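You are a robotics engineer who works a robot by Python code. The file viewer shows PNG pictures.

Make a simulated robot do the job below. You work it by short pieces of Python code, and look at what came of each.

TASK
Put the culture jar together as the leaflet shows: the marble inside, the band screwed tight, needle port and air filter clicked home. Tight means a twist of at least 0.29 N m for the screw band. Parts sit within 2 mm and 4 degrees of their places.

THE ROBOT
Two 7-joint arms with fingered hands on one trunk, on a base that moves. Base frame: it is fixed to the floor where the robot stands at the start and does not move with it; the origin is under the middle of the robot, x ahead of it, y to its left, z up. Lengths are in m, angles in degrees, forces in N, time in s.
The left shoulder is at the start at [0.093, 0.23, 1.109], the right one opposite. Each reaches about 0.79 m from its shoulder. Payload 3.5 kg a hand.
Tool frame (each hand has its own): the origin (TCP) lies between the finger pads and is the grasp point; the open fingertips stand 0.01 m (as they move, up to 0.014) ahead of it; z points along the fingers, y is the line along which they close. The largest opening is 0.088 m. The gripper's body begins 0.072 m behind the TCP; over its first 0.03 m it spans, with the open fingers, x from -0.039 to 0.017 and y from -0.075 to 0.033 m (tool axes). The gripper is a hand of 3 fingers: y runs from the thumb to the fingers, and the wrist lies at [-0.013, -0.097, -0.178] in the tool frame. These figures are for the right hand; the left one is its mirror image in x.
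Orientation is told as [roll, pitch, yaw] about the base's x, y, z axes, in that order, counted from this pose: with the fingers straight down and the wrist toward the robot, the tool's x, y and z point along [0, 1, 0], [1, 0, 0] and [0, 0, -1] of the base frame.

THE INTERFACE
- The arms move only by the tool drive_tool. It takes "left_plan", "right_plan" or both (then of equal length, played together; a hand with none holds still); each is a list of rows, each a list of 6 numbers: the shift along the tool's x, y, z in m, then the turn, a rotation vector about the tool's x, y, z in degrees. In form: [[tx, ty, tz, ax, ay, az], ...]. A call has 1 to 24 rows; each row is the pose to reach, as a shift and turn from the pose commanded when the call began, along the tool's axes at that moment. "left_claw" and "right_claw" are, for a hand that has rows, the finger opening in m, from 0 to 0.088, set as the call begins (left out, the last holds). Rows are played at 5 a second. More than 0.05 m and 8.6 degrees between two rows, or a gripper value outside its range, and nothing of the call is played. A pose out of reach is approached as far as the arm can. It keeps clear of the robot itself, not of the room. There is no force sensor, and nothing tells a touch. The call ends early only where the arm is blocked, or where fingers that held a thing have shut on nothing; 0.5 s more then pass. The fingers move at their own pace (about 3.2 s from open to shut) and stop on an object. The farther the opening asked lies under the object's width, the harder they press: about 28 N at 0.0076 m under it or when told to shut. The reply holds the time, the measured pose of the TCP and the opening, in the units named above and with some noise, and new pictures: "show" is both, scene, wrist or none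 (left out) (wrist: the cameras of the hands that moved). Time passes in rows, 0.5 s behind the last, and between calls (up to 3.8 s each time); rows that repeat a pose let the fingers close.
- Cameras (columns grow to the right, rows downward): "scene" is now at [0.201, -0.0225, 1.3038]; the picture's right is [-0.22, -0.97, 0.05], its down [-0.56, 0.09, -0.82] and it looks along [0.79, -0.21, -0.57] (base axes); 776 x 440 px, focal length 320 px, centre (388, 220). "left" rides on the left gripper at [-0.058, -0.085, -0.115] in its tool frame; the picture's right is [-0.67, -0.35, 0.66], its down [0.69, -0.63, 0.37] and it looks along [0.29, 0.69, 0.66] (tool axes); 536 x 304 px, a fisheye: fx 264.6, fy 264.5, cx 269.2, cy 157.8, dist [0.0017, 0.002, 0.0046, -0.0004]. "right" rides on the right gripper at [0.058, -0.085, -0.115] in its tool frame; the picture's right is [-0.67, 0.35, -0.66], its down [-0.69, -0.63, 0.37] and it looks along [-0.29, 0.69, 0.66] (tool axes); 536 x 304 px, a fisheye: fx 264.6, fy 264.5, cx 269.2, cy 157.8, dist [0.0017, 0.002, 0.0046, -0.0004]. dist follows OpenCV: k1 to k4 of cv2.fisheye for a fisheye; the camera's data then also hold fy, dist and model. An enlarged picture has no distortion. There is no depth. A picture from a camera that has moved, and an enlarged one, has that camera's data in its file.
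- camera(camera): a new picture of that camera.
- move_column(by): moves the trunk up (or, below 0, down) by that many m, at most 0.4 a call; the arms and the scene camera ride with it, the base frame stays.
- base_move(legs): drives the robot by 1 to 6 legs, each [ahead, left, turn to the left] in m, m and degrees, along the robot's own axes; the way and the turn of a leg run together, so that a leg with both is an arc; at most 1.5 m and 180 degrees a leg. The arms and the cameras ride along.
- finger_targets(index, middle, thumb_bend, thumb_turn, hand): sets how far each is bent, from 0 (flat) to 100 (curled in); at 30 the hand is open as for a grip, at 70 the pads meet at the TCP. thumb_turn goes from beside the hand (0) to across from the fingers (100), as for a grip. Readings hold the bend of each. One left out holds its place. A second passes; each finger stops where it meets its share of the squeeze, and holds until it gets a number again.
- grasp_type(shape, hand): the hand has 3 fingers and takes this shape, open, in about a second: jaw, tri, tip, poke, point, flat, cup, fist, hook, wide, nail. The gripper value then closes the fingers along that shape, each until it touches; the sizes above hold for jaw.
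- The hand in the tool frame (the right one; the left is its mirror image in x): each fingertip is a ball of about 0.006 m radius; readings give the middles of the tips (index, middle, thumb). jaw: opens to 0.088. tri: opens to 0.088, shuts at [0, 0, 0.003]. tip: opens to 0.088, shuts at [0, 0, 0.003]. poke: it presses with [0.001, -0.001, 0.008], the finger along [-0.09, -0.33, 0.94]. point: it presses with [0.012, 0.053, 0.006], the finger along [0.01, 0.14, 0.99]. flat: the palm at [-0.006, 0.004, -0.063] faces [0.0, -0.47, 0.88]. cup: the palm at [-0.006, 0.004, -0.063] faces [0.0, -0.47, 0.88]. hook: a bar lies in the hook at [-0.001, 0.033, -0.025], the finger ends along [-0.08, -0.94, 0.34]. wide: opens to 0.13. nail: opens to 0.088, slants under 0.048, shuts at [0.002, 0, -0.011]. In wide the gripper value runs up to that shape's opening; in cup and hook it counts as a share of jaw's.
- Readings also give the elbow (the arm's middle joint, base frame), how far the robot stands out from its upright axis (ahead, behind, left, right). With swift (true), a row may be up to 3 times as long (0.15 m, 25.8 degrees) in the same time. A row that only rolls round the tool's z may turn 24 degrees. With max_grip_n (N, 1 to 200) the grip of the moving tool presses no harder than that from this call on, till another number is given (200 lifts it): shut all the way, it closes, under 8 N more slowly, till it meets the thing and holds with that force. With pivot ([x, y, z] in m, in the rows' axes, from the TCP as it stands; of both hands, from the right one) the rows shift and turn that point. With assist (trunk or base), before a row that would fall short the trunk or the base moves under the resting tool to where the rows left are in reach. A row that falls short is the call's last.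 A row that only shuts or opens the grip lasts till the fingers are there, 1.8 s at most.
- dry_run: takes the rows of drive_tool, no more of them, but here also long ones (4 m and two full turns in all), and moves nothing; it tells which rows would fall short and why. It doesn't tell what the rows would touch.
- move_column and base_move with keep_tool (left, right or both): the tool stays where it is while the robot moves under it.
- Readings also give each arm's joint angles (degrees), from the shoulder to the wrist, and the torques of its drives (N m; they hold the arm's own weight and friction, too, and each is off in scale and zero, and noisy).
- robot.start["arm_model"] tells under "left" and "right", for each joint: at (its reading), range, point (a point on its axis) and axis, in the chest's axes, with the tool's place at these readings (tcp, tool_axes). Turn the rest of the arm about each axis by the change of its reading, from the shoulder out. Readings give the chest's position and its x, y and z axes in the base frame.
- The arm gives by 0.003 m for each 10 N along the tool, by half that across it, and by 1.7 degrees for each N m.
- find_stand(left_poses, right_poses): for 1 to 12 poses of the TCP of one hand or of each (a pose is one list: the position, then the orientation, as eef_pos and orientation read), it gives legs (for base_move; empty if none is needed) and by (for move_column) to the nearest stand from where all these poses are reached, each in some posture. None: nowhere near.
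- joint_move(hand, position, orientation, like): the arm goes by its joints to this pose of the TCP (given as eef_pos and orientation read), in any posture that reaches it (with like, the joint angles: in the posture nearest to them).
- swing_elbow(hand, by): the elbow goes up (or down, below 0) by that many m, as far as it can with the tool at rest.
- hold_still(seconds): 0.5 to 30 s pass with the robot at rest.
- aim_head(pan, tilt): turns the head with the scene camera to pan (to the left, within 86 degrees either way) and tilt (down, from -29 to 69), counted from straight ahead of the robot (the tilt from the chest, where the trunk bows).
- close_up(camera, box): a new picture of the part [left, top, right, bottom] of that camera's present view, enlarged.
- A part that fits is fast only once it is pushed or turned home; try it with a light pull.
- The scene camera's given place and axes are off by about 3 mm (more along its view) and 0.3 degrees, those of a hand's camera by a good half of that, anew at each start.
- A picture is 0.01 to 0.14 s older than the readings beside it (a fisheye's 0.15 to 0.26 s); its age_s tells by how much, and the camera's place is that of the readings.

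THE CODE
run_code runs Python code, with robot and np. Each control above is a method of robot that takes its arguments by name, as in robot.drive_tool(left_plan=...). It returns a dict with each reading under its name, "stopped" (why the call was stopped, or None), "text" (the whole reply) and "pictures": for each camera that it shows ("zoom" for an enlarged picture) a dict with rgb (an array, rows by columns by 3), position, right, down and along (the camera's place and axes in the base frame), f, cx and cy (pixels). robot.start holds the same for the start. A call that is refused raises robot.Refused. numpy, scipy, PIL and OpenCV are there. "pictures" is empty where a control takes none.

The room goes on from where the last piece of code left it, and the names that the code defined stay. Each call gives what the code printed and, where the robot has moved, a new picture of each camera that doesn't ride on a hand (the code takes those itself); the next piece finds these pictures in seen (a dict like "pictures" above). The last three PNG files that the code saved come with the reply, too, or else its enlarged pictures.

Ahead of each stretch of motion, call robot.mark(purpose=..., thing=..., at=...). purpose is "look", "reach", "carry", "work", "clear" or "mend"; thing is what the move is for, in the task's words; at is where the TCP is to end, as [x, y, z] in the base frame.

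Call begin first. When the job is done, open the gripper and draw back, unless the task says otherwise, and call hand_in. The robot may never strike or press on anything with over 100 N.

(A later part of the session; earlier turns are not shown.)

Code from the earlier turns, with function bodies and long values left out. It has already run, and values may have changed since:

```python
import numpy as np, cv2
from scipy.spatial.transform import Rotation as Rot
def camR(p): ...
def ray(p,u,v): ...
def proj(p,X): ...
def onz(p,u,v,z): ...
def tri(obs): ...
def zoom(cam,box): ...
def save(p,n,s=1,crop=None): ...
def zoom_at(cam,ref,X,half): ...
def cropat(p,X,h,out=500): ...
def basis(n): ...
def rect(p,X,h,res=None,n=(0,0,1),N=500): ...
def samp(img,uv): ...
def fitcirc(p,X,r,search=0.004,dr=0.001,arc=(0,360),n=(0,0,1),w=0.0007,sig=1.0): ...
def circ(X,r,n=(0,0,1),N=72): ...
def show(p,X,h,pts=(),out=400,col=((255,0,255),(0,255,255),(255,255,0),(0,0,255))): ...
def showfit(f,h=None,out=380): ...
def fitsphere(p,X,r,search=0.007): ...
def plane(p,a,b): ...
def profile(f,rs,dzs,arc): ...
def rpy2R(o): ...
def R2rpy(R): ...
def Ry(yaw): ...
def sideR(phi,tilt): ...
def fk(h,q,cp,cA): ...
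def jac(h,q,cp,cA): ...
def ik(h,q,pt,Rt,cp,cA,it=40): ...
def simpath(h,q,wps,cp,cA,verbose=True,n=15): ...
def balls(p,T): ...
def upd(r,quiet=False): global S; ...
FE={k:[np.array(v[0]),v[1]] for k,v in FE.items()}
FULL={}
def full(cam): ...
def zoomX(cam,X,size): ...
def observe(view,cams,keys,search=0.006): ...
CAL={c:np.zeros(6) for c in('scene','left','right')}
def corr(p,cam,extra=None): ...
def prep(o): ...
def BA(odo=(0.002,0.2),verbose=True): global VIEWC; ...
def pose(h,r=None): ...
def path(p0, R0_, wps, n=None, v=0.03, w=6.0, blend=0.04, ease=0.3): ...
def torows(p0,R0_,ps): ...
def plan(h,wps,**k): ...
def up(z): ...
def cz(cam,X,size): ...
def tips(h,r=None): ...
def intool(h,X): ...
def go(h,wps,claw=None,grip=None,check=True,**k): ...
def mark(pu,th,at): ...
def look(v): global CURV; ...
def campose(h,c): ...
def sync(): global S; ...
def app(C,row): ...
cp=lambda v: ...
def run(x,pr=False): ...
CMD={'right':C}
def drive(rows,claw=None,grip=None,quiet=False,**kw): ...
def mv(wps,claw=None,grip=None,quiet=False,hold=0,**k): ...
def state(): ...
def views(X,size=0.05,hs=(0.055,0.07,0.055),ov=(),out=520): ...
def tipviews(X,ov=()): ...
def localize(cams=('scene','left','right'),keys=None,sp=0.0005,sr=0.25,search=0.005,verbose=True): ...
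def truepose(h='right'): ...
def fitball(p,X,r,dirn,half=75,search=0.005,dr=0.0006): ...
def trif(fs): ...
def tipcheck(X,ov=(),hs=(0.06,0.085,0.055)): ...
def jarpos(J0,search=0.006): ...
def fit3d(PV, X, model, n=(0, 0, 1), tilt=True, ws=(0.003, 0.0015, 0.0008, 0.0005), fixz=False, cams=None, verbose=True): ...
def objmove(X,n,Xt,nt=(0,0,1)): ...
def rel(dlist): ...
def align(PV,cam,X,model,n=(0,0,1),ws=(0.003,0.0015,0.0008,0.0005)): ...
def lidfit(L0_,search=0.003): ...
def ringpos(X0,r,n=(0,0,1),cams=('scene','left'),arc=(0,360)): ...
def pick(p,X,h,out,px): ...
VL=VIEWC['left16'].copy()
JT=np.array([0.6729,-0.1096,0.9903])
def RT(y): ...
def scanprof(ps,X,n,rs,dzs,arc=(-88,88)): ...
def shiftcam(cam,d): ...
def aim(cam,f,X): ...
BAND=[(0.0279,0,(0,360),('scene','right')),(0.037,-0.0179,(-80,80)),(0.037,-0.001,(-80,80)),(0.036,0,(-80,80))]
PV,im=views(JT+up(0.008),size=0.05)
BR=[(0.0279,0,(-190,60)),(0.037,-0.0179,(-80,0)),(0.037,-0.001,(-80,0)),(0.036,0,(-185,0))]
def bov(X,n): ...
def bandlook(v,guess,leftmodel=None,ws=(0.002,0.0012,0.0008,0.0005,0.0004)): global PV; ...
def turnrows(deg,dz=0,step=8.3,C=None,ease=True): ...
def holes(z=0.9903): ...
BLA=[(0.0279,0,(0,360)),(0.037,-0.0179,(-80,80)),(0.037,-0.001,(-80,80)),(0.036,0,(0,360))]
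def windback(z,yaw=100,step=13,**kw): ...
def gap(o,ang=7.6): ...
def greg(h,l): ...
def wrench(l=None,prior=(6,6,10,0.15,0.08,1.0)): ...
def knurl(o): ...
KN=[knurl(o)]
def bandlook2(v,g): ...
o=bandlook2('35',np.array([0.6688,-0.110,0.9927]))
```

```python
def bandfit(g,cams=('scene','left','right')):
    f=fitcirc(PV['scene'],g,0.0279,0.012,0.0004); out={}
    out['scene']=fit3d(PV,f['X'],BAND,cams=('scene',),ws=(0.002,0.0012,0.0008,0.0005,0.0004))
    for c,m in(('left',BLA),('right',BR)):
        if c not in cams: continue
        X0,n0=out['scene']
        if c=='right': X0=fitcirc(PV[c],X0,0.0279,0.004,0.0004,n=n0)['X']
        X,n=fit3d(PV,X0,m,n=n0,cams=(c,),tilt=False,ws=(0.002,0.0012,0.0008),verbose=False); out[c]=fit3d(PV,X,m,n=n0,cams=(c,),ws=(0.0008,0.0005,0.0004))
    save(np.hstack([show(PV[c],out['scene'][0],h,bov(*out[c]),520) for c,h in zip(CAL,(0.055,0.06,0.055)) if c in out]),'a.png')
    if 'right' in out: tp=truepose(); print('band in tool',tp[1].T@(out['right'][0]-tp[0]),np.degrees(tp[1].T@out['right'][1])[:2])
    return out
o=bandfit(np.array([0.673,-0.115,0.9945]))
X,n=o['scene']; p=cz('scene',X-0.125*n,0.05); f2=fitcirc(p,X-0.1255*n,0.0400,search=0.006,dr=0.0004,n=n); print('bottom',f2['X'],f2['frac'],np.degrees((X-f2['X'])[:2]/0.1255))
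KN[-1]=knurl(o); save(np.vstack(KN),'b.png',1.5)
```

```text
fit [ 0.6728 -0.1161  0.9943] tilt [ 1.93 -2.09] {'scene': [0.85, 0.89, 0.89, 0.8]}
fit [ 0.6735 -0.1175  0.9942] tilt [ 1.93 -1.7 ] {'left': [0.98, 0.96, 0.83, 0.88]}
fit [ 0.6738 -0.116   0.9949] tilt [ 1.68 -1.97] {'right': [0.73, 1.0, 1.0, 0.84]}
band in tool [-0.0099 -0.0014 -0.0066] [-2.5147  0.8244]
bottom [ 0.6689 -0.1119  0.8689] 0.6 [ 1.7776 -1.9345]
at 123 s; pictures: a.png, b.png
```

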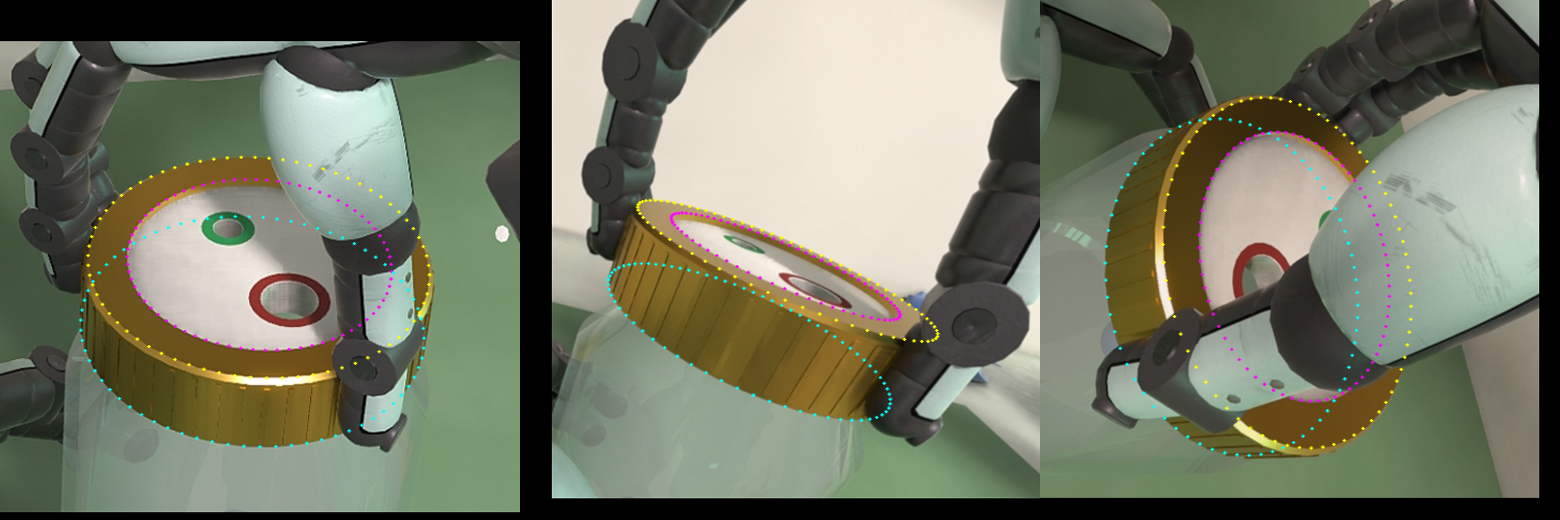

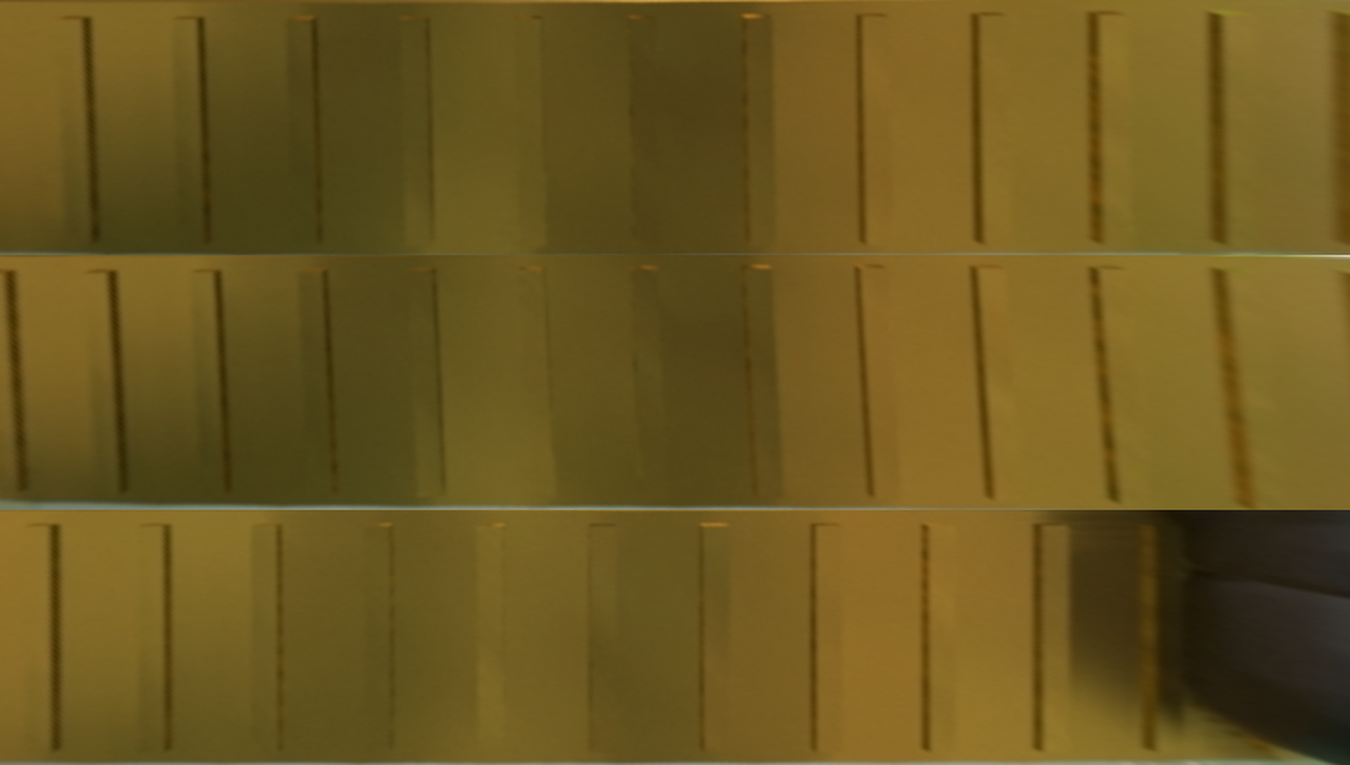

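```python
mark('mend','screw band',CMD['right'][0]); r=drive(rel([[0,-0.0005,0.0005],[0,-0.0015,0.0015],[0,-0.002,0.002]]),claw=0.088); wrench()
```

```text
t 125.9 stopped: None
left [0.6716, -0.107, 0.9132] [-63.2, 0.1, -0.2] w 0.0811 q [73.7, 19.3, -66.0, 103.3, 26.7, -60.2, 147.4] elb [0.5599, 0.3418, 0.9518] 
   tips [[-0.0056, 0.0408, 0.0042], [0.0091, 0.0399, 0.0041], [0.0014, -0.0472, 0.0015]] tau [12.74, 2.07, 5.81, 1.11, -0.39, -0.26, -0.02]
right [0.6699, -0.1089, 0.9869] [-0.2, -0.1, 30.0] w 0.0869 q [82.7, 89.5, -54.4, 128.1, 104.1, -71.9, 55.1] elb [0.4238, -0.4031, 1.1479] 
   tips [[0.0051, 0.0474, 0.0029], [-0.0095, 0.0496, 0.0039], [0.0002, -0.0498, 0.0004]] tau [9.62, 5.33, 5.44, -1.33, -0.28, 0.21, 0.0]
{"right joints allow a turn about the tool's z of": [80.0, -80.0]}
  cmd [ 0.6725 -0.1111  0.9866] [ 0.  0. 30.] meas-cmd [-2.6  2.2  0.3] [-0.12 -0.19 -0.  ] 
125.9 tool wrench F [0.2 0.7 0.9] M [-0.01 -0.02 -0.01] sd [0.91 0.05]
at 126 s; pictures: scene
```

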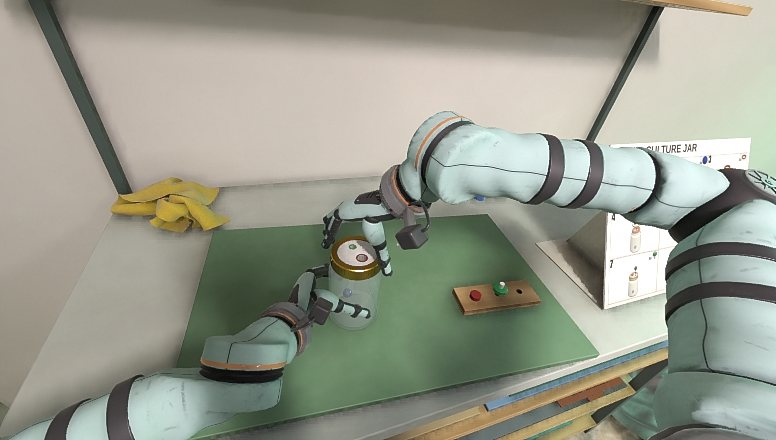

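```python
def blook(v,g):
    global PV
    look(v); state(); VIEWC['left'+v]=VL; print('Lcam',FULL['left']['position']); PV,im=views(np.array(g),size=0.05); o=bandfit(np.array(g)); holes(o['scene'][0][2]-0.002); return o
o=blook('36',[0.671,-0.113,0.993]); KN.append(knurl(o)); save(np.vstack(KN[-3:]),'b.png',1.5); save(cz('scene',JT-up(0.06),0.08),'c.png',1.5)
```

```text
settled [ 0.6704 -0.1103  0.9868] [-0.09  0.   29.98] meas-cmd [-2.1  0.8  0.2]
every row is in reach
left fingertips at the last pose, as now bent (base frame): [[0.714, -0.113, 0.916], [0.712, -0.106, 0.903], [0.626, -0.108, 0.911]]
right fingertips at the last pose, as now bent (base frame): [[0.71, -0.082, 0.984], [0.719, -0.093, 0.983], [0.627, -0.135, 0.986]]
Lcam [ 0.588  -0.0294  1.0171]
fit [ 0.6712 -0.1122  0.9929] tilt [ 0.83 -0.31] {'scene': [0.88, 1.0, 0.91, 0.91]}
fit [ 0.6721 -0.1133  0.9935] tilt [ 0.88 -0.01] {'left': [1.0, 0.98, 0.96, 1.0]}
fit [ 0.673  -0.1119  0.9919] tilt [ 0.76 -0.33] {'right': [0.89, 0.96, 1.0, 0.94]}
band in tool [-0.0027  0.0015 -0.0051] [-0.7551  0.4914]
hole [ 0.6596 -0.1134  0.9909] 0.95
hole [ 0.6853 -0.1115  0.9909] 1.0
lid angle 4.2 centre [ 0.6719 -0.1125  0.9909]
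at 126 s; pictures: scene, a.png, b.png, c.png
```

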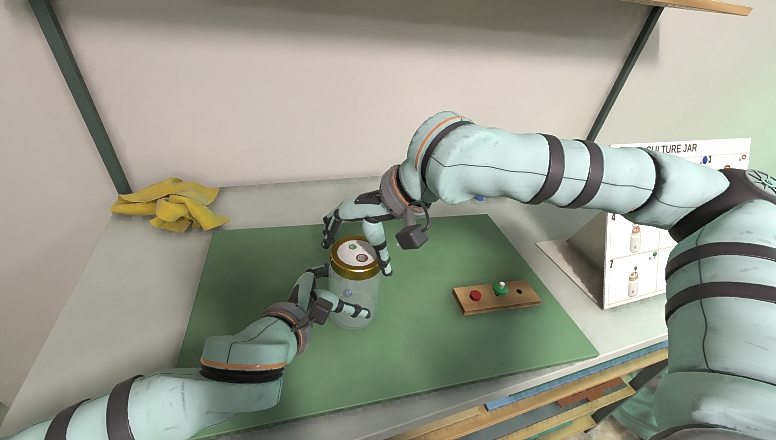

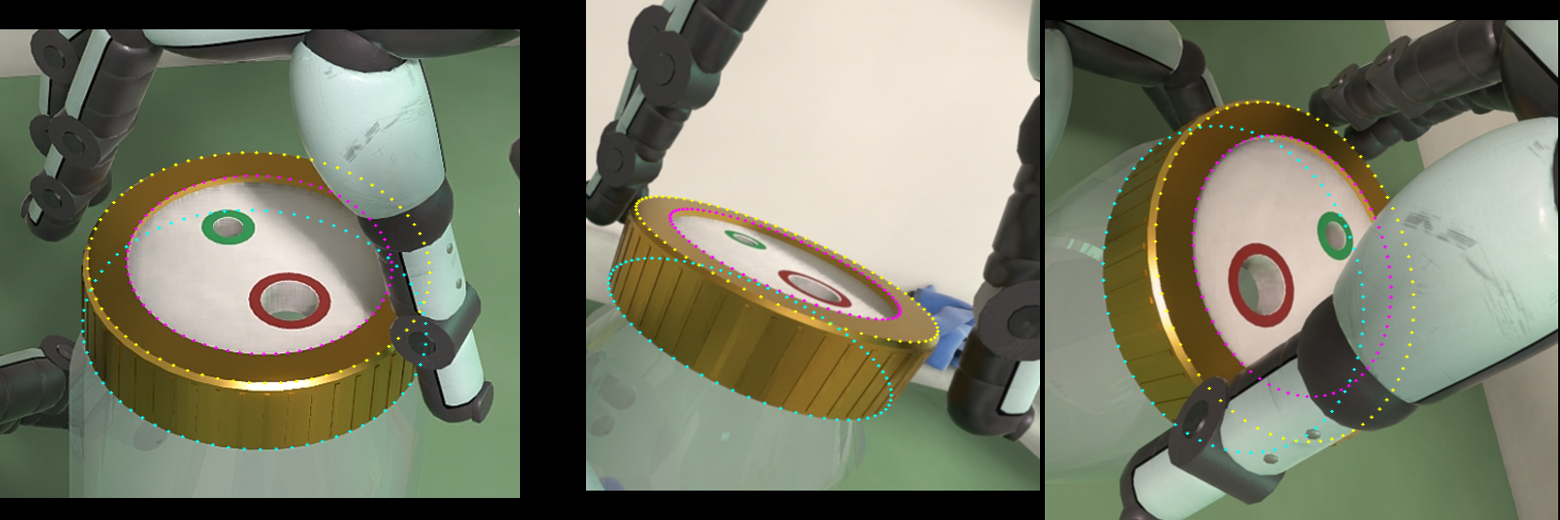

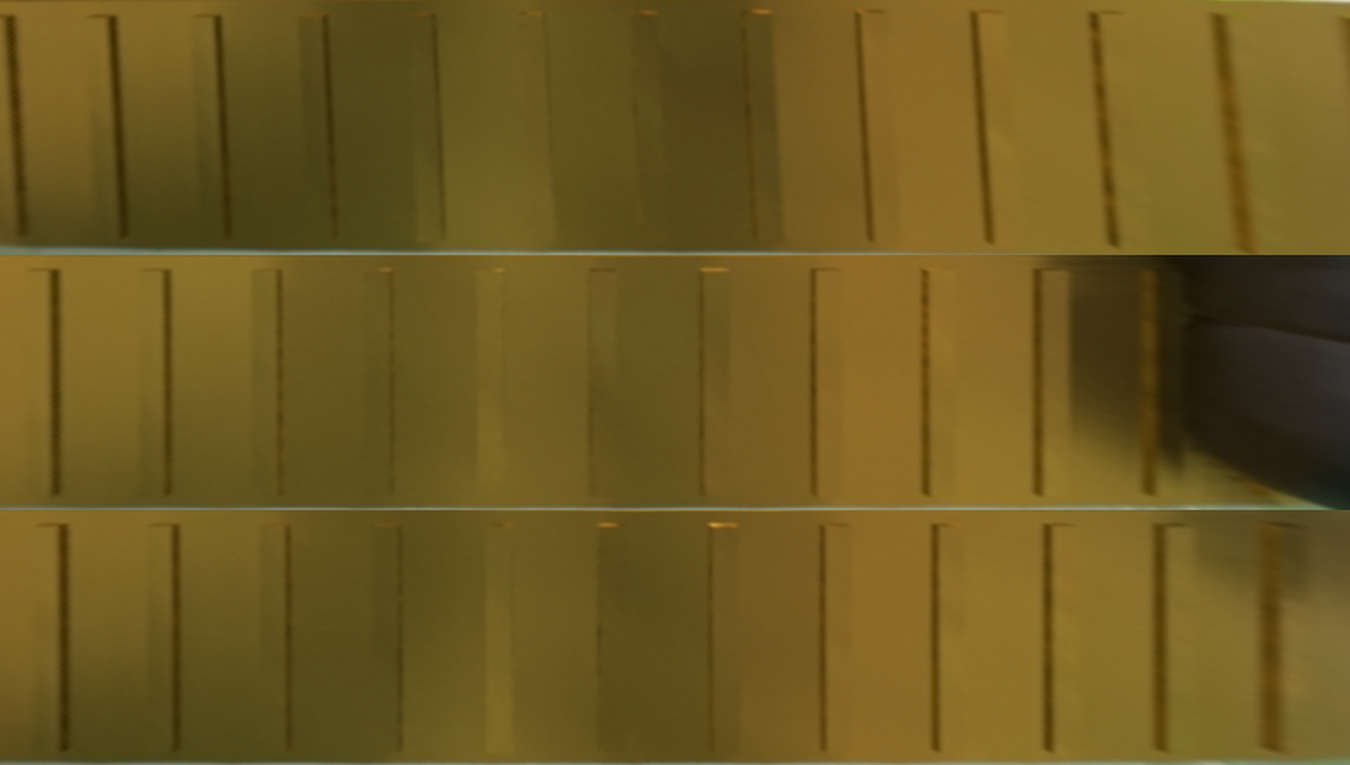

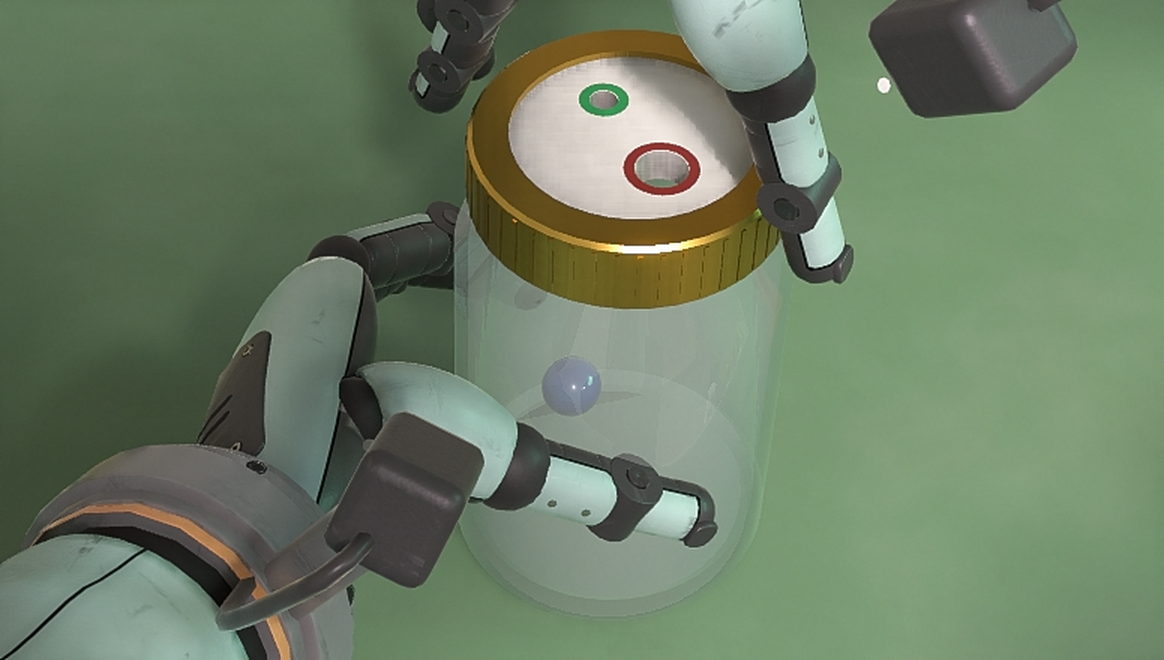

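```python
Bc=np.array([0.6712,-0.1122,0.9927]); OFF=np.array([-0.0017,0.0011,0.0])
AX=(Bc-OFF-Ry(98)@np.array([0.0012,-0.0012,0]))*[1,1,0]; print(AX)
mark('mend','screw band',AX+up(0.9865)); r=windback(0.9865,yaw=98,left=True,grip=200); wrench()
```

```text
[ 0.6739 -0.1119  0.    ]
t 128.4 stopped: None
left [0.6719, -0.1069, 0.9131] [-63.2, 0.0, -0.2] w 0.0818 q [73.8, 19.3, -66.0, 103.5, 26.7, -60.5, 147.4] elb [0.5582, 0.3422, 0.9487] 
   tips [[-0.0056, 0.0408, 0.0042], [0.009, 0.04, 0.0054], [0.0006, -0.046, 0.0025]] tau [12.1, 0.54, 5.48, 1.2, -0.32, 0.07, 0.02]
right [0.6721, -0.1105, 0.987] [-0.2, 0.0, 98.0] w 0.0869 q [79.0, 76.8, -48.7, 101.5, 153.3, -94.6, -25.6] elb [0.4745, -0.3785, 1.1092] 
   tips [[0.0051, 0.0474, 0.0029], [-0.0095, 0.0496, 0.0039], [0.0002, -0.0498, 0.0004]] tau [12.14, 7.23, 5.79, -0.92, 0.33, 0.26, 0.06]
{"left joints allow a turn about the tool's z of": [330.0, -60.0], "right joints allow a turn about the tool's z of": [150.0, -20.0]}
  cmd [ 0.6739 -0.1119  0.9865] [ 0.  0. 98.] meas-cmd [-1.8  1.4  0.5] [ 0.03 -0.2   0.  ] 
128.4 tool wrench F [ 0.2 -0.2 -0. ] M [-0.06  0.    0.05] sd [0.76 0.06]
at 128 s; pictures: scene
```

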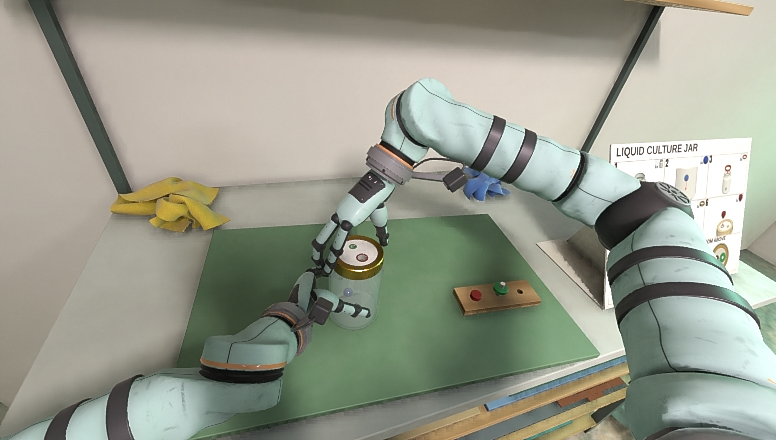

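```python
o=blook('37',[0.671,-0.1122,0.993]); KN.append(knurl(o)); save(cz('scene',JT-up(0.06),0.08),'c.png',1.2)
```

```text
settled [ 0.671  -0.1094  0.9877] [-0.   -0.05 98.05] meas-cmd [-2.9  2.5  1.2]
every row is in reach
left fingertips at the last pose, as now bent (base frame): [[0.714, -0.113, 0.916], [0.712, -0.107, 0.903], [0.627, -0.109, 0.911]]
right fingertips at the last pose, as now bent (base frame): [[0.66, -0.064, 0.983], [0.674, -0.06, 0.982], [0.679, -0.161, 0.986]]
Lcam [ 0.5881 -0.0294  1.017 ]
fit [ 0.6715 -0.1123  0.993 ] tilt [ 0.76 -0.04] {'scene': [0.86, 0.93, 0.85, 0.93]}
fit [ 0.6723 -0.1133  0.9933] tilt [0.68 0.11] {'left': [0.88, 0.87, 0.7, 0.84]}
fit [ 0.6693 -0.1105  0.9932] tilt [ 0.93 -0.37] {'right': [0.92, 1.0, 1.0, 0.92]}
band in tool [ 0.0019 -0.0008 -0.0056] [-0.8707 -0.4524]
hole [ 0.6599 -0.1135  0.991 ] 0.99
hole [ 0.6856 -0.1117  0.991 ] 1.0
lid angle 4.1 centre [ 0.6722 -0.1126  0.991 ]
at 128 s; pictures: scene, a.png, c.png
```

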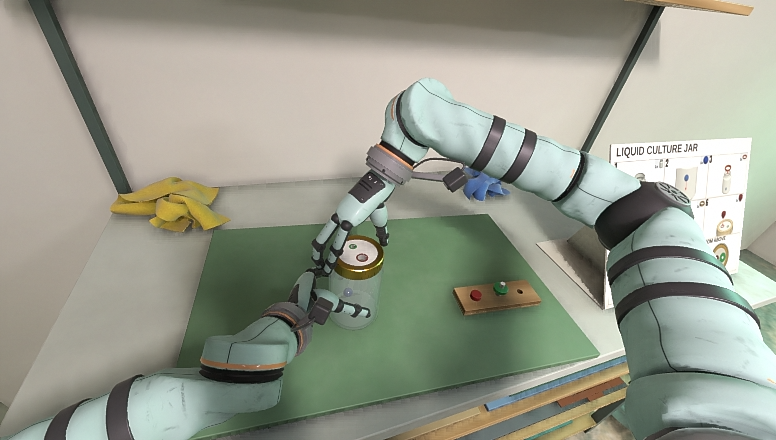

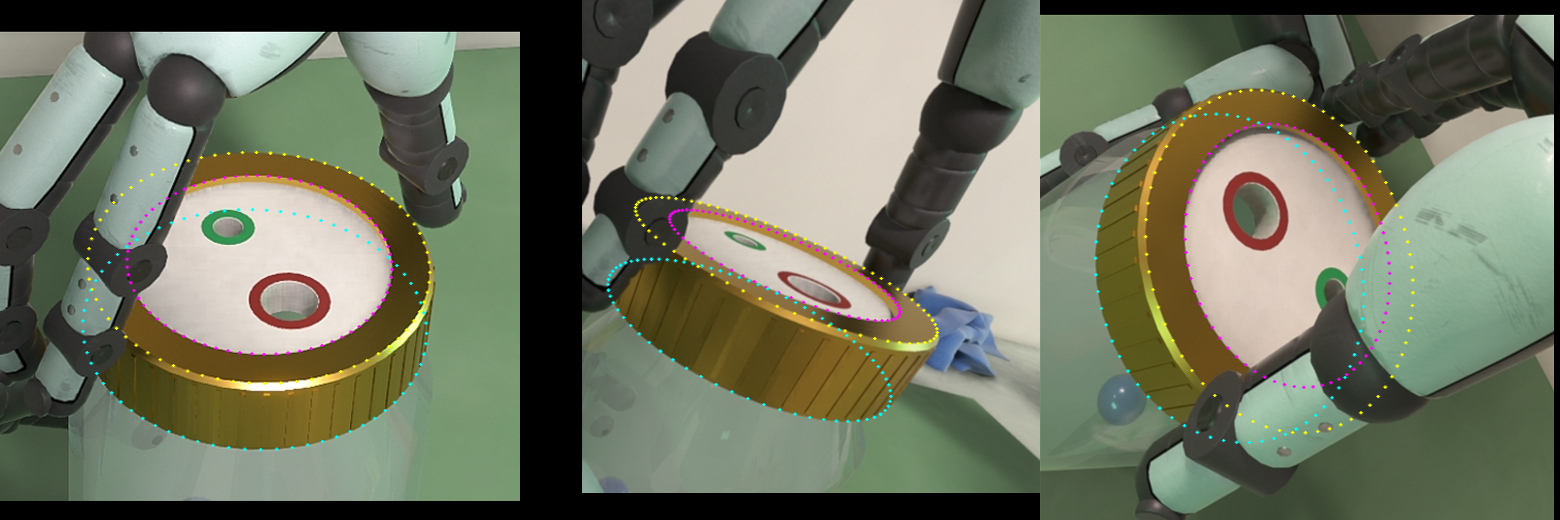

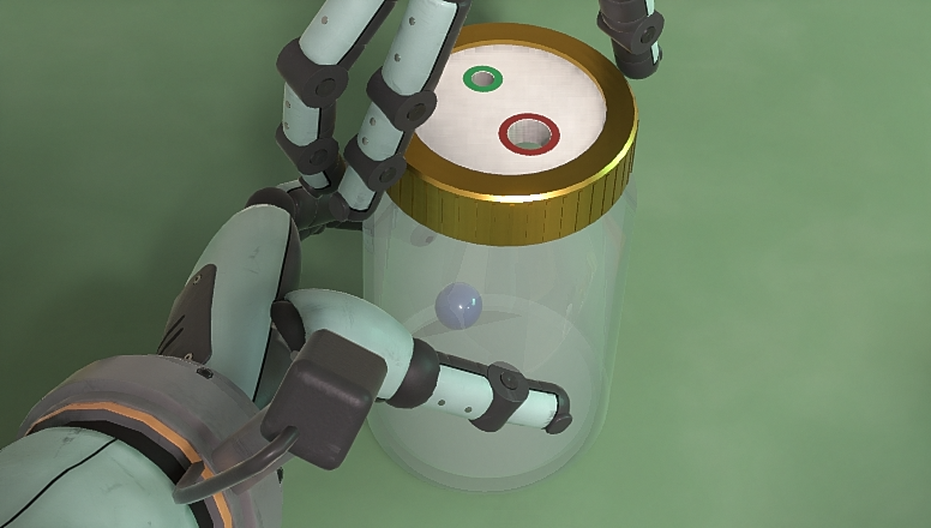

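```python
mark('work','screw band',AX+up(0.984))
r=drive([[0]*6],claw=0.0,grip=200); wrench()
C=CMD['right']; AX=(C[0]+C[1]@np.array([0.0012,-0.001,0])+[-0.0012,0,0])*[1,1,0]; C1=(C[0]+[-0.0012,0,-0.0018],C[1])
if r['stopped'] is None and 0.062<S['right_width']<0.078: r=drive(torows(*C,[C1])+turnrows(-12,-0.0003,step=4,C=C1,ease=False)); wrench()
```

```text
t 129.9 stopped: None
left [0.6721, -0.1066, 0.9129] [-63.1, -0.1, -0.1] w 0.0821 q [73.7, 19.3, -66.0, 103.5, 26.5, -60.5, 147.4] elb [0.5566, 0.3443, 0.9507] 
   tips [[-0.0056, 0.0408, 0.0042], [0.009, 0.04, 0.0054], [0.0006, -0.046, 0.0025]] tau [12.3, 0.18, 5.76, 1.71, -0.3, 0.3, 0.13]
right [0.6719, -0.1103, 0.987] [0.0, 0.0, 97.8] w 0.0738 q [78.9, 76.8, -48.7, 101.6, 153.3, -94.4, -25.4] elb [0.4745, -0.3785, 1.1092] 
   tips [[0.0045, 0.0424, 0.0046], [-0.0102, 0.0371, 0.003], [-0.0009, -0.0412, 0.0033]] tau [11.6, 6.5, 5.56, -0.94, 0.16, 0.16, -0.01]
{"right joints allow a turn about the tool's z of": [150.0, -20.0]}
  cmd [ 0.6739 -0.1119  0.9865] [ 0.  0. 98.] meas-cmd [-2.   1.6  0.5] [ 0.   0.  -0.2] 
129.9 tool wrench F [-0.5 -0.   1.3] M [-0.03  0.01 -0.01] sd [0.76 0.06]
t 131.2 stopped: None
left [0.6725, -0.1064, 0.9122] [-63.3, 0.2, -0.7] w 0.0829 q [74.0, 19.7, -66.2, 103.2, 27.0, -59.2, 146.8] elb [0.5589, 0.3447, 0.949] 
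   tips [[-0.0056, 0.0408, 0.0042], [0.009, 0.04, 0.0054], [0.0019, -0.0452, 0.0039]] tau [13.12, 0.32, 5.82, 2.39, -0.21, 0.25, 0.12]
right [0.6713, -0.11, 0.9863] [-0.1, -0.5, 87.2] w 0.0734 q [76.9, 80.4, -47.8, 106.3, 146.9, -85.4, -19.1] elb [0.4567, -0.3866, 1.1154] 
   tips [[0.0073, 0.0403, 0.0053], [-0.0079, 0.0362, 0.0039], [-0.0056, -0.0413, 0.0018]] tau [8.34, 6.7, 4.03, -1.66, -1.2, -0.12, 0.21]
{"right joints allow a turn about the tool's z of": [180.0, -30.0]}
  cmd [ 0.6729 -0.1122  0.9844] [ 0.  0. 86.] meas-cmd [-1.6  2.2  1.9] [ 0.49 -0.13  1.2 ] 
131.2 tool wrench F [-3.6 -0.2  7.6] M [ 0.17 -0.04  0.48] sd [0.77 0.06]
at 131 s; pictures: scene
```

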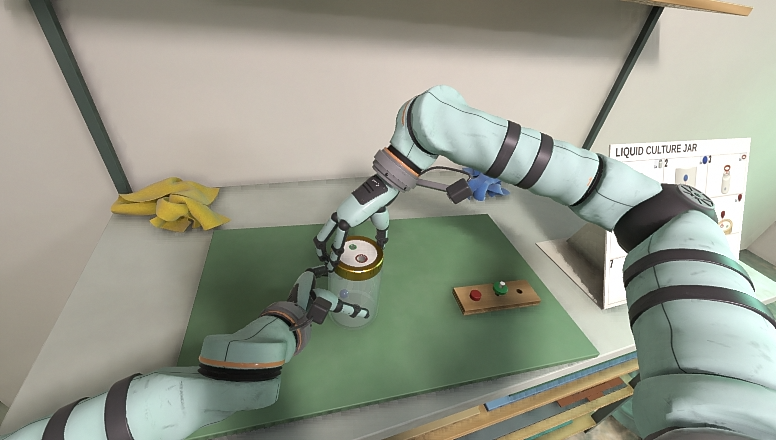

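```python
o=blook('38',[0.670,-0.1122,0.9925]); KN.append(knurl(o)); save(np.vstack(KN[-3:]),'b.png',1.3)
```

```text
settled [ 0.6693 -0.108   0.9889] [ 0.06 -0.66 87.17] meas-cmd [-3.6  4.2  4.5]
every row is in reach
left fingertips at the last pose, as now bent (base frame): [[0.714, -0.113, 0.916], [0.712, -0.107, 0.903], [0.628, -0.109, 0.91]]
right fingertips at the last pose, as now bent (base frame): [[0.667, -0.071, 0.979], [0.682, -0.075, 0.981], [0.674, -0.153, 0.981]]
Lcam [ 0.5877 -0.0266  1.0174]
fit [ 0.6703 -0.111   0.9928] tilt [0.17 0.07] {'scene': [0.86, 0.87, 0.89, 0.93]}
fit [ 0.6701 -0.1109  0.9933] tilt [0.2  0.26] {'left': [0.8, 0.89, 0.72, 0.8]}
fit [ 0.6693 -0.1085  0.9943] tilt [ 0.33 -0.33] {'right': [0.99, 0.96, 0.96, 0.84]}
band in tool [-0.0001 -0.0004 -0.0054] [-0.2894  0.3394]
hole [ 0.6586 -0.1116  0.9908] 1.0
hole [ 0.6845 -0.1109  0.9908] 1.0
lid angle 1.6 centre [ 0.671  -0.1113  0.9908]
at 131 s; pictures: scene, a.png, b.png
```

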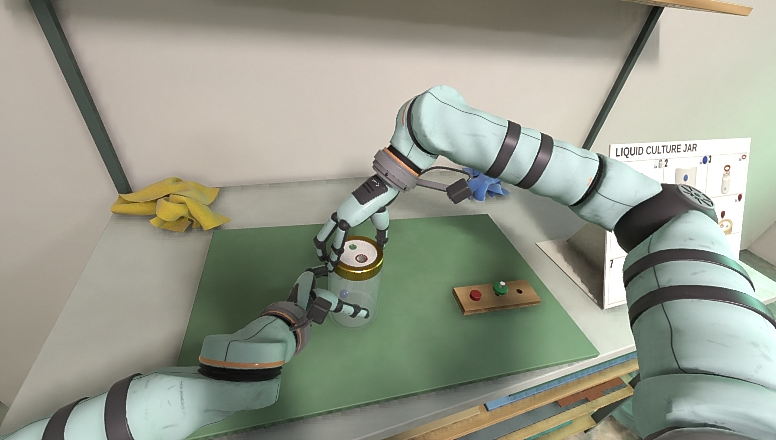

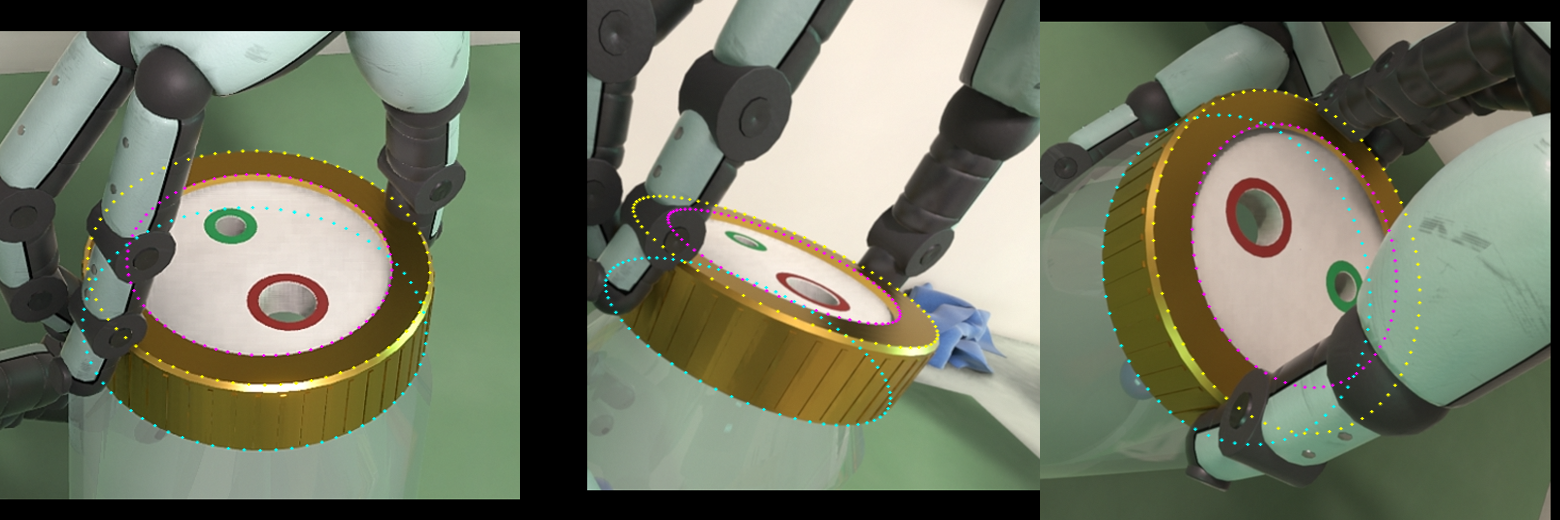

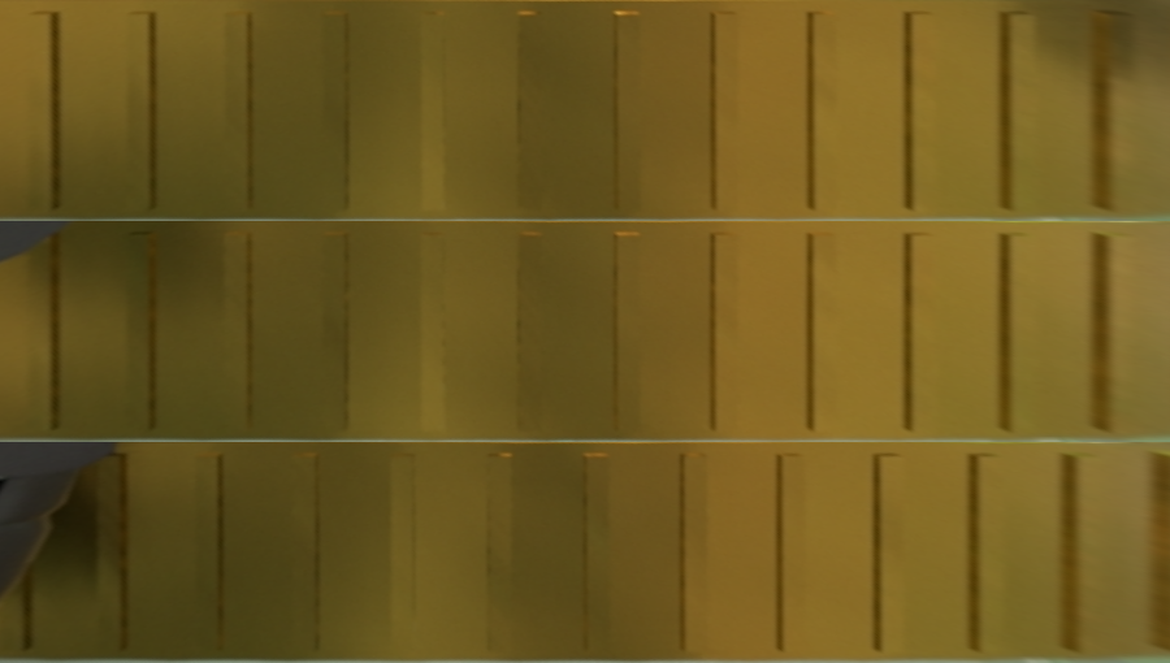

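```python
mark('clear','screw band',CMD['right'][0]+up(0.04))
r=drive(turnrows(8,0.0012,step=4,ease=False),quiet=True); wrench()
r=drive([[0]*6],claw=0.088,quiet=True); print(S['right_width'])
r=drive(rel([[0,0,0.006],[0,0,0.02],[0,0,0.035]]),quiet=True)
Pp=FE['port'][0]; RP=Ry(15)@Rot.from_euler('x',-1.5,degrees=True).as_matrix(); OFF=np.array([-0.0015,0.0005,0.001])
GPt=np.array([Pp[0],Pp[1],0.8845])-RP@np.array([-0.0018,0.0003,0])-OFF
C=CMD['right']; mark('reach','needle port',GPt)
r=mv([(np.array([0.645,-0.19,1.03]),Ry(62)),(GPt+up(0.06),RP),(GPt+up(0.022),RP)],blend=0.04,n=18,claw=0.032,hold=1,ease=0.25)
```

```text
cmd [ 0.6728 -0.112   0.9856] [ 0.  0. 94.] meas-cmd [-1.1  2.8 -0.1] [0.69 0.15 0.6 ] 
132.0 tool wrench F [ 1.  -0.7  4.5] M [0.09 0.   0.3 ] sd [0.77 0.06]
  cmd [ 0.6728 -0.112   0.9856] [ 0.  0. 94.] meas-cmd [-1.6  1.5 -1. ] [0.09 0.11 0.  ] 
0.0804
  cmd [ 0.6728 -0.112   1.0206] [ 0.  0. 94.] meas-cmd [-1.3  1.4  0.1] [0.09 0.11 0.  ] 
t 139.5 stopped: None
left [0.6728, -0.1073, 0.9126] [-63.2, 0.0, -0.1] w 0.0829 q [73.7, 19.4, -66.0, 103.3, 26.6, -60.2, 147.3] elb [0.5567, 0.3457, 0.9482] 
   tips [[-0.0056, 0.0408, 0.0042], [0.0087, 0.0407, 0.0052], [0.0002, -0.046, 0.003]] tau [12.02, 0.93, 5.8, 1.64, -0.18, 0.06, 0.08]
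right [0.5934, -0.3053, 0.9054] [0.1, -1.7, 15.1] w 0.0329 q [47.8, 129.4, -61.2, 131.5, 102.7, -18.1, 15.8] elb [0.2614, -0.3954, 1.2442] 
   tips [[0.0041, 0.0223, 0.0033], [-0.0088, 0.0216, 0.0029], [0.0009, -0.0233, 0.0021]] tau [3.5, 9.82, 4.67, -1.61, -0.05, 0.24, 0.05]
{"right joints allow a turn about the tool's z of": [0.0, 0.0]}
  cmd [ 0.5955 -0.3076  0.9055] [ 0.  -1.5 15. ] meas-cmd [-2.1  2.3 -0.1] [ 0.15 -0.17  0.1 ]
at 140 s; pictures: scene
```

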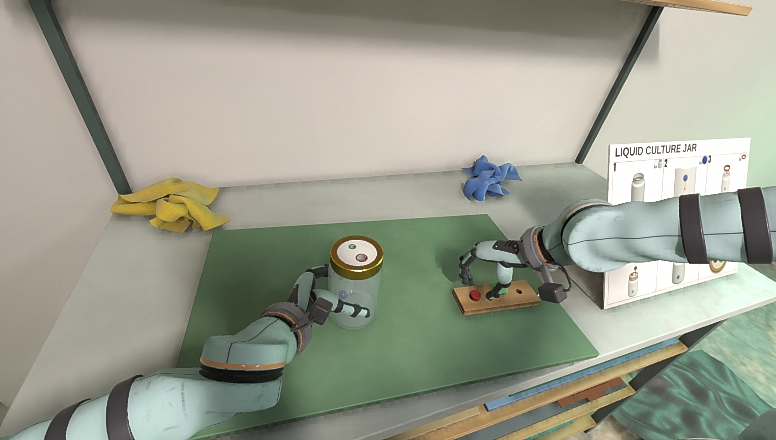

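```python
look('39'); state(); VIEWC['left39']=VL; localize(('scene','right'),keys=['port','ftop'],sp=0.001,sr=0.12)
tp=truepose(); print('true',tp[0],R2rpy(tp[1]).round(2),'true-cmd',((tp[0]-CMD['right'][0])*1e3).round(1),'port in tool',tp[1].T@(Pp-tp[0]))
PV,im=views(Pp+up(0.008),size=0.03,hs=(0.04,0.06,0.04),ov=[circ(Pp,0.0095)]); save(im,'b.png')
g=np.array([0.6703,-0.111,0.9926]); PV={c:cz(c,g,0.045) for c in('scene','left')}; o=bandfit(g,cams=('scene','left')); H=holes(0.9906)
save(show(PV['left'],g,0.05,[],900),'c.png')
```

```text
settled [ 0.5927 -0.3057  0.905 ] [ 0.1  -1.76 15.  ] meas-cmd [-2.8  1.9 -0.5]
every row is in reach
left fingertips at the last pose, as now bent (base frame): [[0.714, -0.113, 0.916], [0.712, -0.107, 0.903], [0.627, -0.109, 0.912]]
right fingertips at the last pose, as now bent (base frame): [[0.614, -0.296, 0.903], [0.617, -0.31, 0.903], [0.572, -0.313, 0.903]]
scene ['port'] d [ 0.03  0.06 -0.01] [ 0.01 -0.    0.  ] cost 0.0
right ['port', 'ftop'] d [ 0.82 -0.39  1.78] [-0.02 -0.05  0.02] cost 2.4
true [ 0.5937 -0.3061  0.9068] [ 0.08 -1.8  15.02] true-cmd [-1.9  1.5  1.4] port in tool [-0.0029 -0.0003  0.0224]
fit [ 0.6716 -0.1124  0.993 ] tilt [ 0.75 -0.04] {'scene': [1.0, 1.0, 1.0, 1.0]}
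fit [ 0.6724 -0.1137  0.9939] tilt [0.85 0.06] {'left': [1.0, 0.98, 0.93, 1.0]}
hole [ 0.6604 -0.1138  0.9906] 1.0
hole [ 0.6861 -0.1119  0.9906] 1.0
lid angle 4.0 centre [ 0.6727 -0.1129  0.9906]
at 140 s; pictures: scene, b.png, a.png, c.png
```

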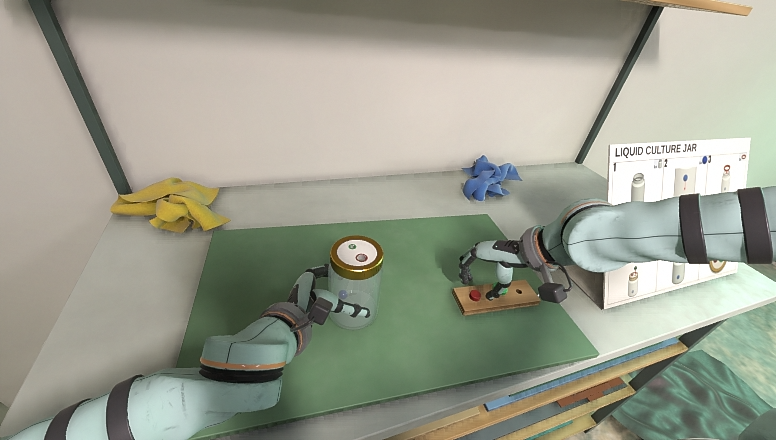

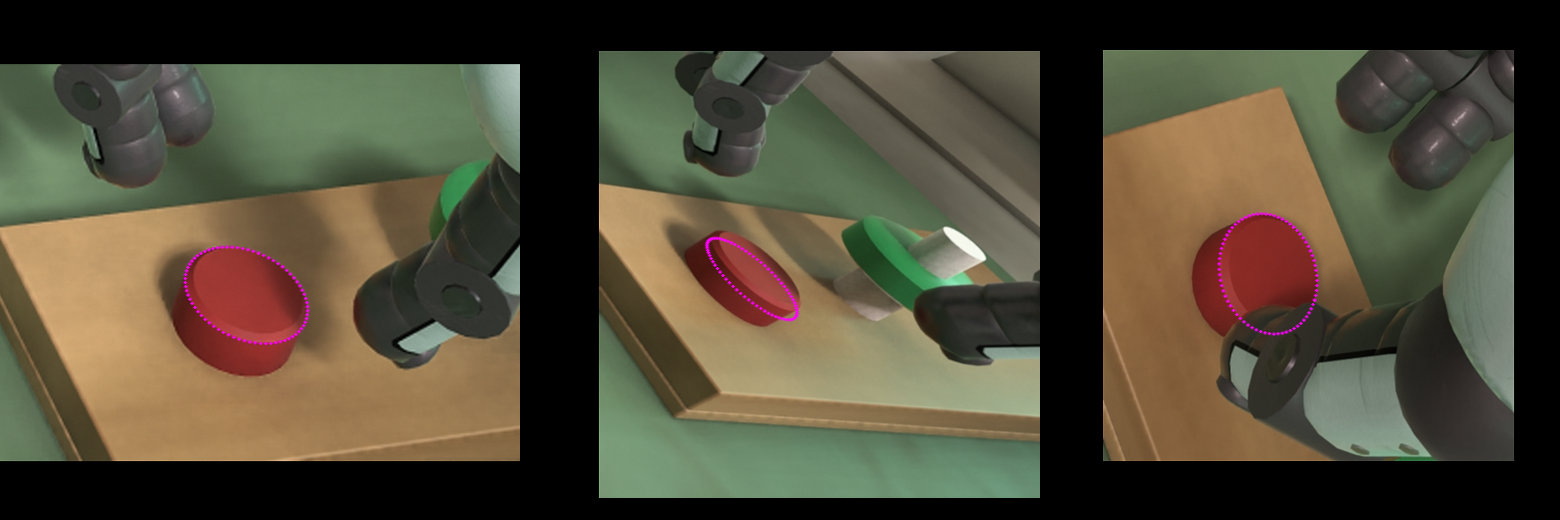

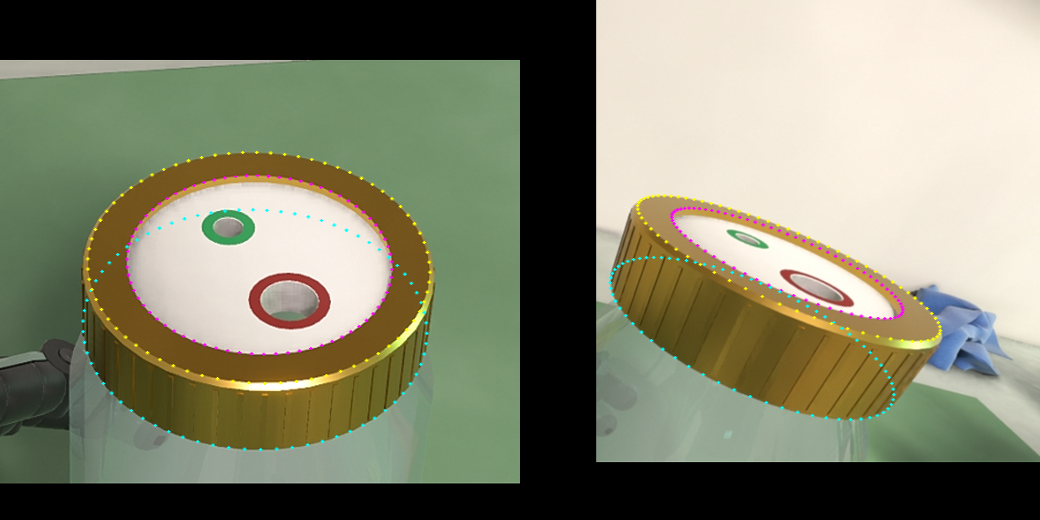

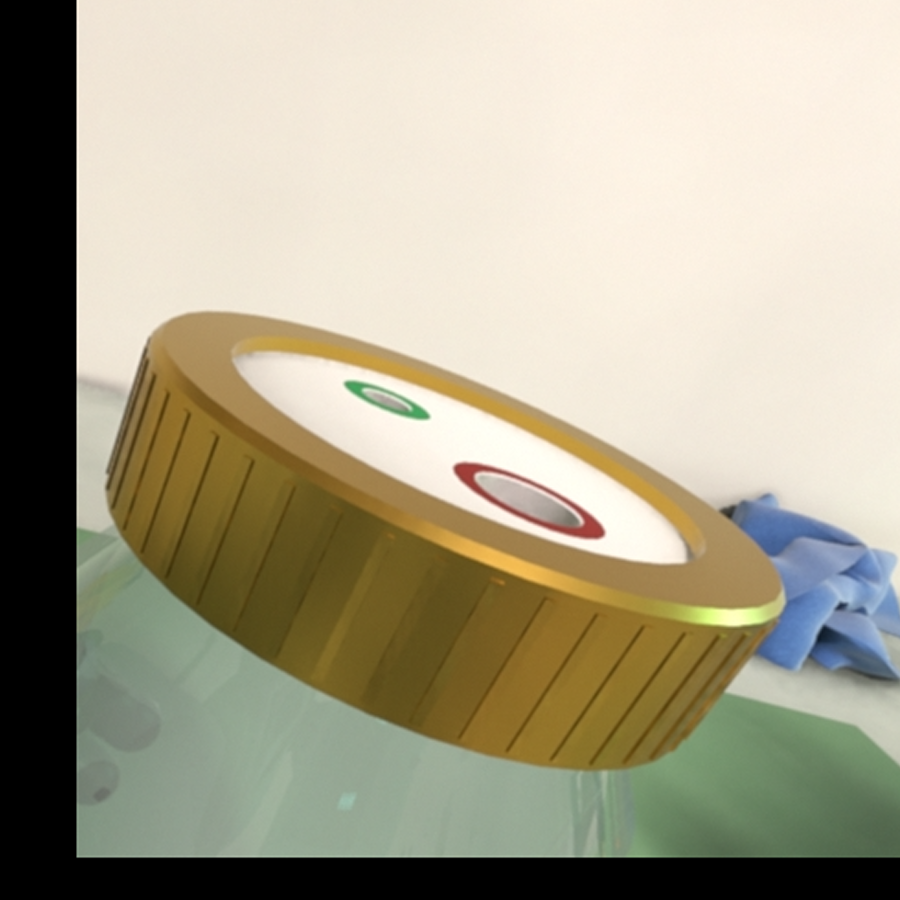

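```python
C=CMD['right']; T=GPt+C[1]@np.array([-0.0007,0,0])
r=mv([(T,C[1])],n=5,quiet=True); wrench()
r=drive([[0]*6],claw=0.0,grip=10); wrench()
```

```text
cmd [ 0.5957 -0.3083  0.8835] [ 0.  -1.5 15. ] meas-cmd [-2.8  2.6  3.2] [ 0.03 -0.1   0.1 ] 
140.8 tool wrench F [0.  2.8 7.6] M [0.04 0.01 0.05] sd [1.62 0.06]
t 143.2 stopped: None
left [0.6727, -0.1072, 0.9126] [-63.3, -0.1, -0.1] w 0.0832 q [73.7, 19.3, -66.1, 103.0, 26.5, -59.9, 147.3] elb [0.5567, 0.3457, 0.9482] 
   tips [[-0.0056, 0.0408, 0.0042], [0.0087, 0.0407, 0.0052], [-0.001, -0.0459, 0.0029]] tau [12.82, 0.8, 5.65, 2.21, -0.17, 0.15, 0.06]
right [0.5927, -0.3052, 0.887] [0.0, -1.4, 15.1] w 0.009 q [44.4, 127.0, -60.9, 131.1, 92.5, -15.9, 23.3] elb [0.2713, -0.398, 1.2356] 
   tips [[0.0051, 0.0082, 0.0034], [-0.0101, 0.0117, 0.0048], [-0.0005, -0.0122, 0.0027]] tau [1.85, 8.84, 2.98, -1.38, -0.2, 0.11, -0.03]
{"right joints allow a turn about the tool's z of": [0.0, 0.0]}
  cmd [ 0.5957 -0.3083  0.8835] [ 0.  -1.5 15. ] meas-cmd [-3.   3.1  3.5] [-0.03  0.1   0.1 ] 
143.2 tool wrench F [-0.8  3.5  9.1] M [-0.11  0.01  0.01] sd [1.61 0.06]
at 143 s; pictures: scene
```

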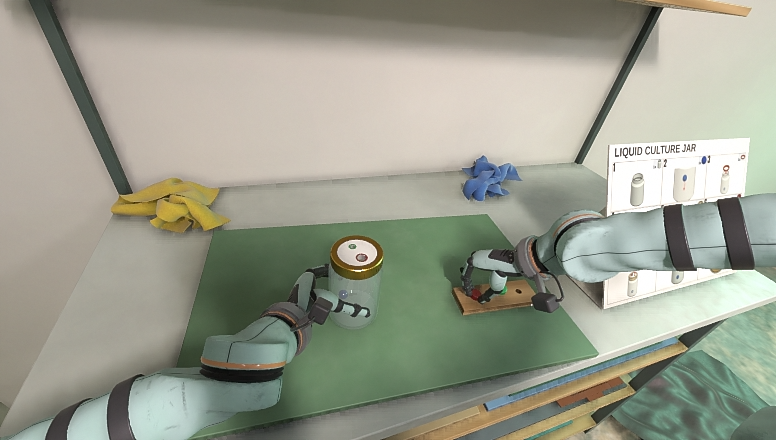

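```python
look('40'); state(); VIEWC['left40']=VL; localize(('right',),keys=['port','ftop'],sp=0.001,sr=0.12)
tp=truepose(); print('true',tp[0],R2rpy(tp[1]).round(2),'true-cmd',((tp[0]-CMD['right'][0])*1e3).round(1),'port in tool',tp[1].T@(Pp-tp[0]))
PV,im=views(Pp,size=0.03,hs=(0.035,0.055,0.03),ov=[]); save(im,'b.png')
```

```text
settled [ 0.5935 -0.3066  0.8867] [ 0.15 -1.47 14.92] meas-cmd [-2.2  1.7  3.2]
every row is in reach
left fingertips at the last pose, as now bent (base frame): [[0.714, -0.113, 0.916], [0.712, -0.107, 0.903], [0.627, -0.109, 0.912]]
right fingertips at the last pose, as now bent (base frame): [[0.601, -0.301, 0.881], [0.608, -0.314, 0.88], [0.582, -0.311, 0.88]]
right ['ftop'] d [-0.5   0.31 -0.52] [0.01 0.03 0.  ] cost 0.4
true [ 0.593  -0.3062  0.8861] [ 0.17 -1.45 14.92] true-cmd [-2.8  2.   2.6] port in tool [-0.0029  0.0011  0.0017]
at 143 s; pictures: scene, b.png
```

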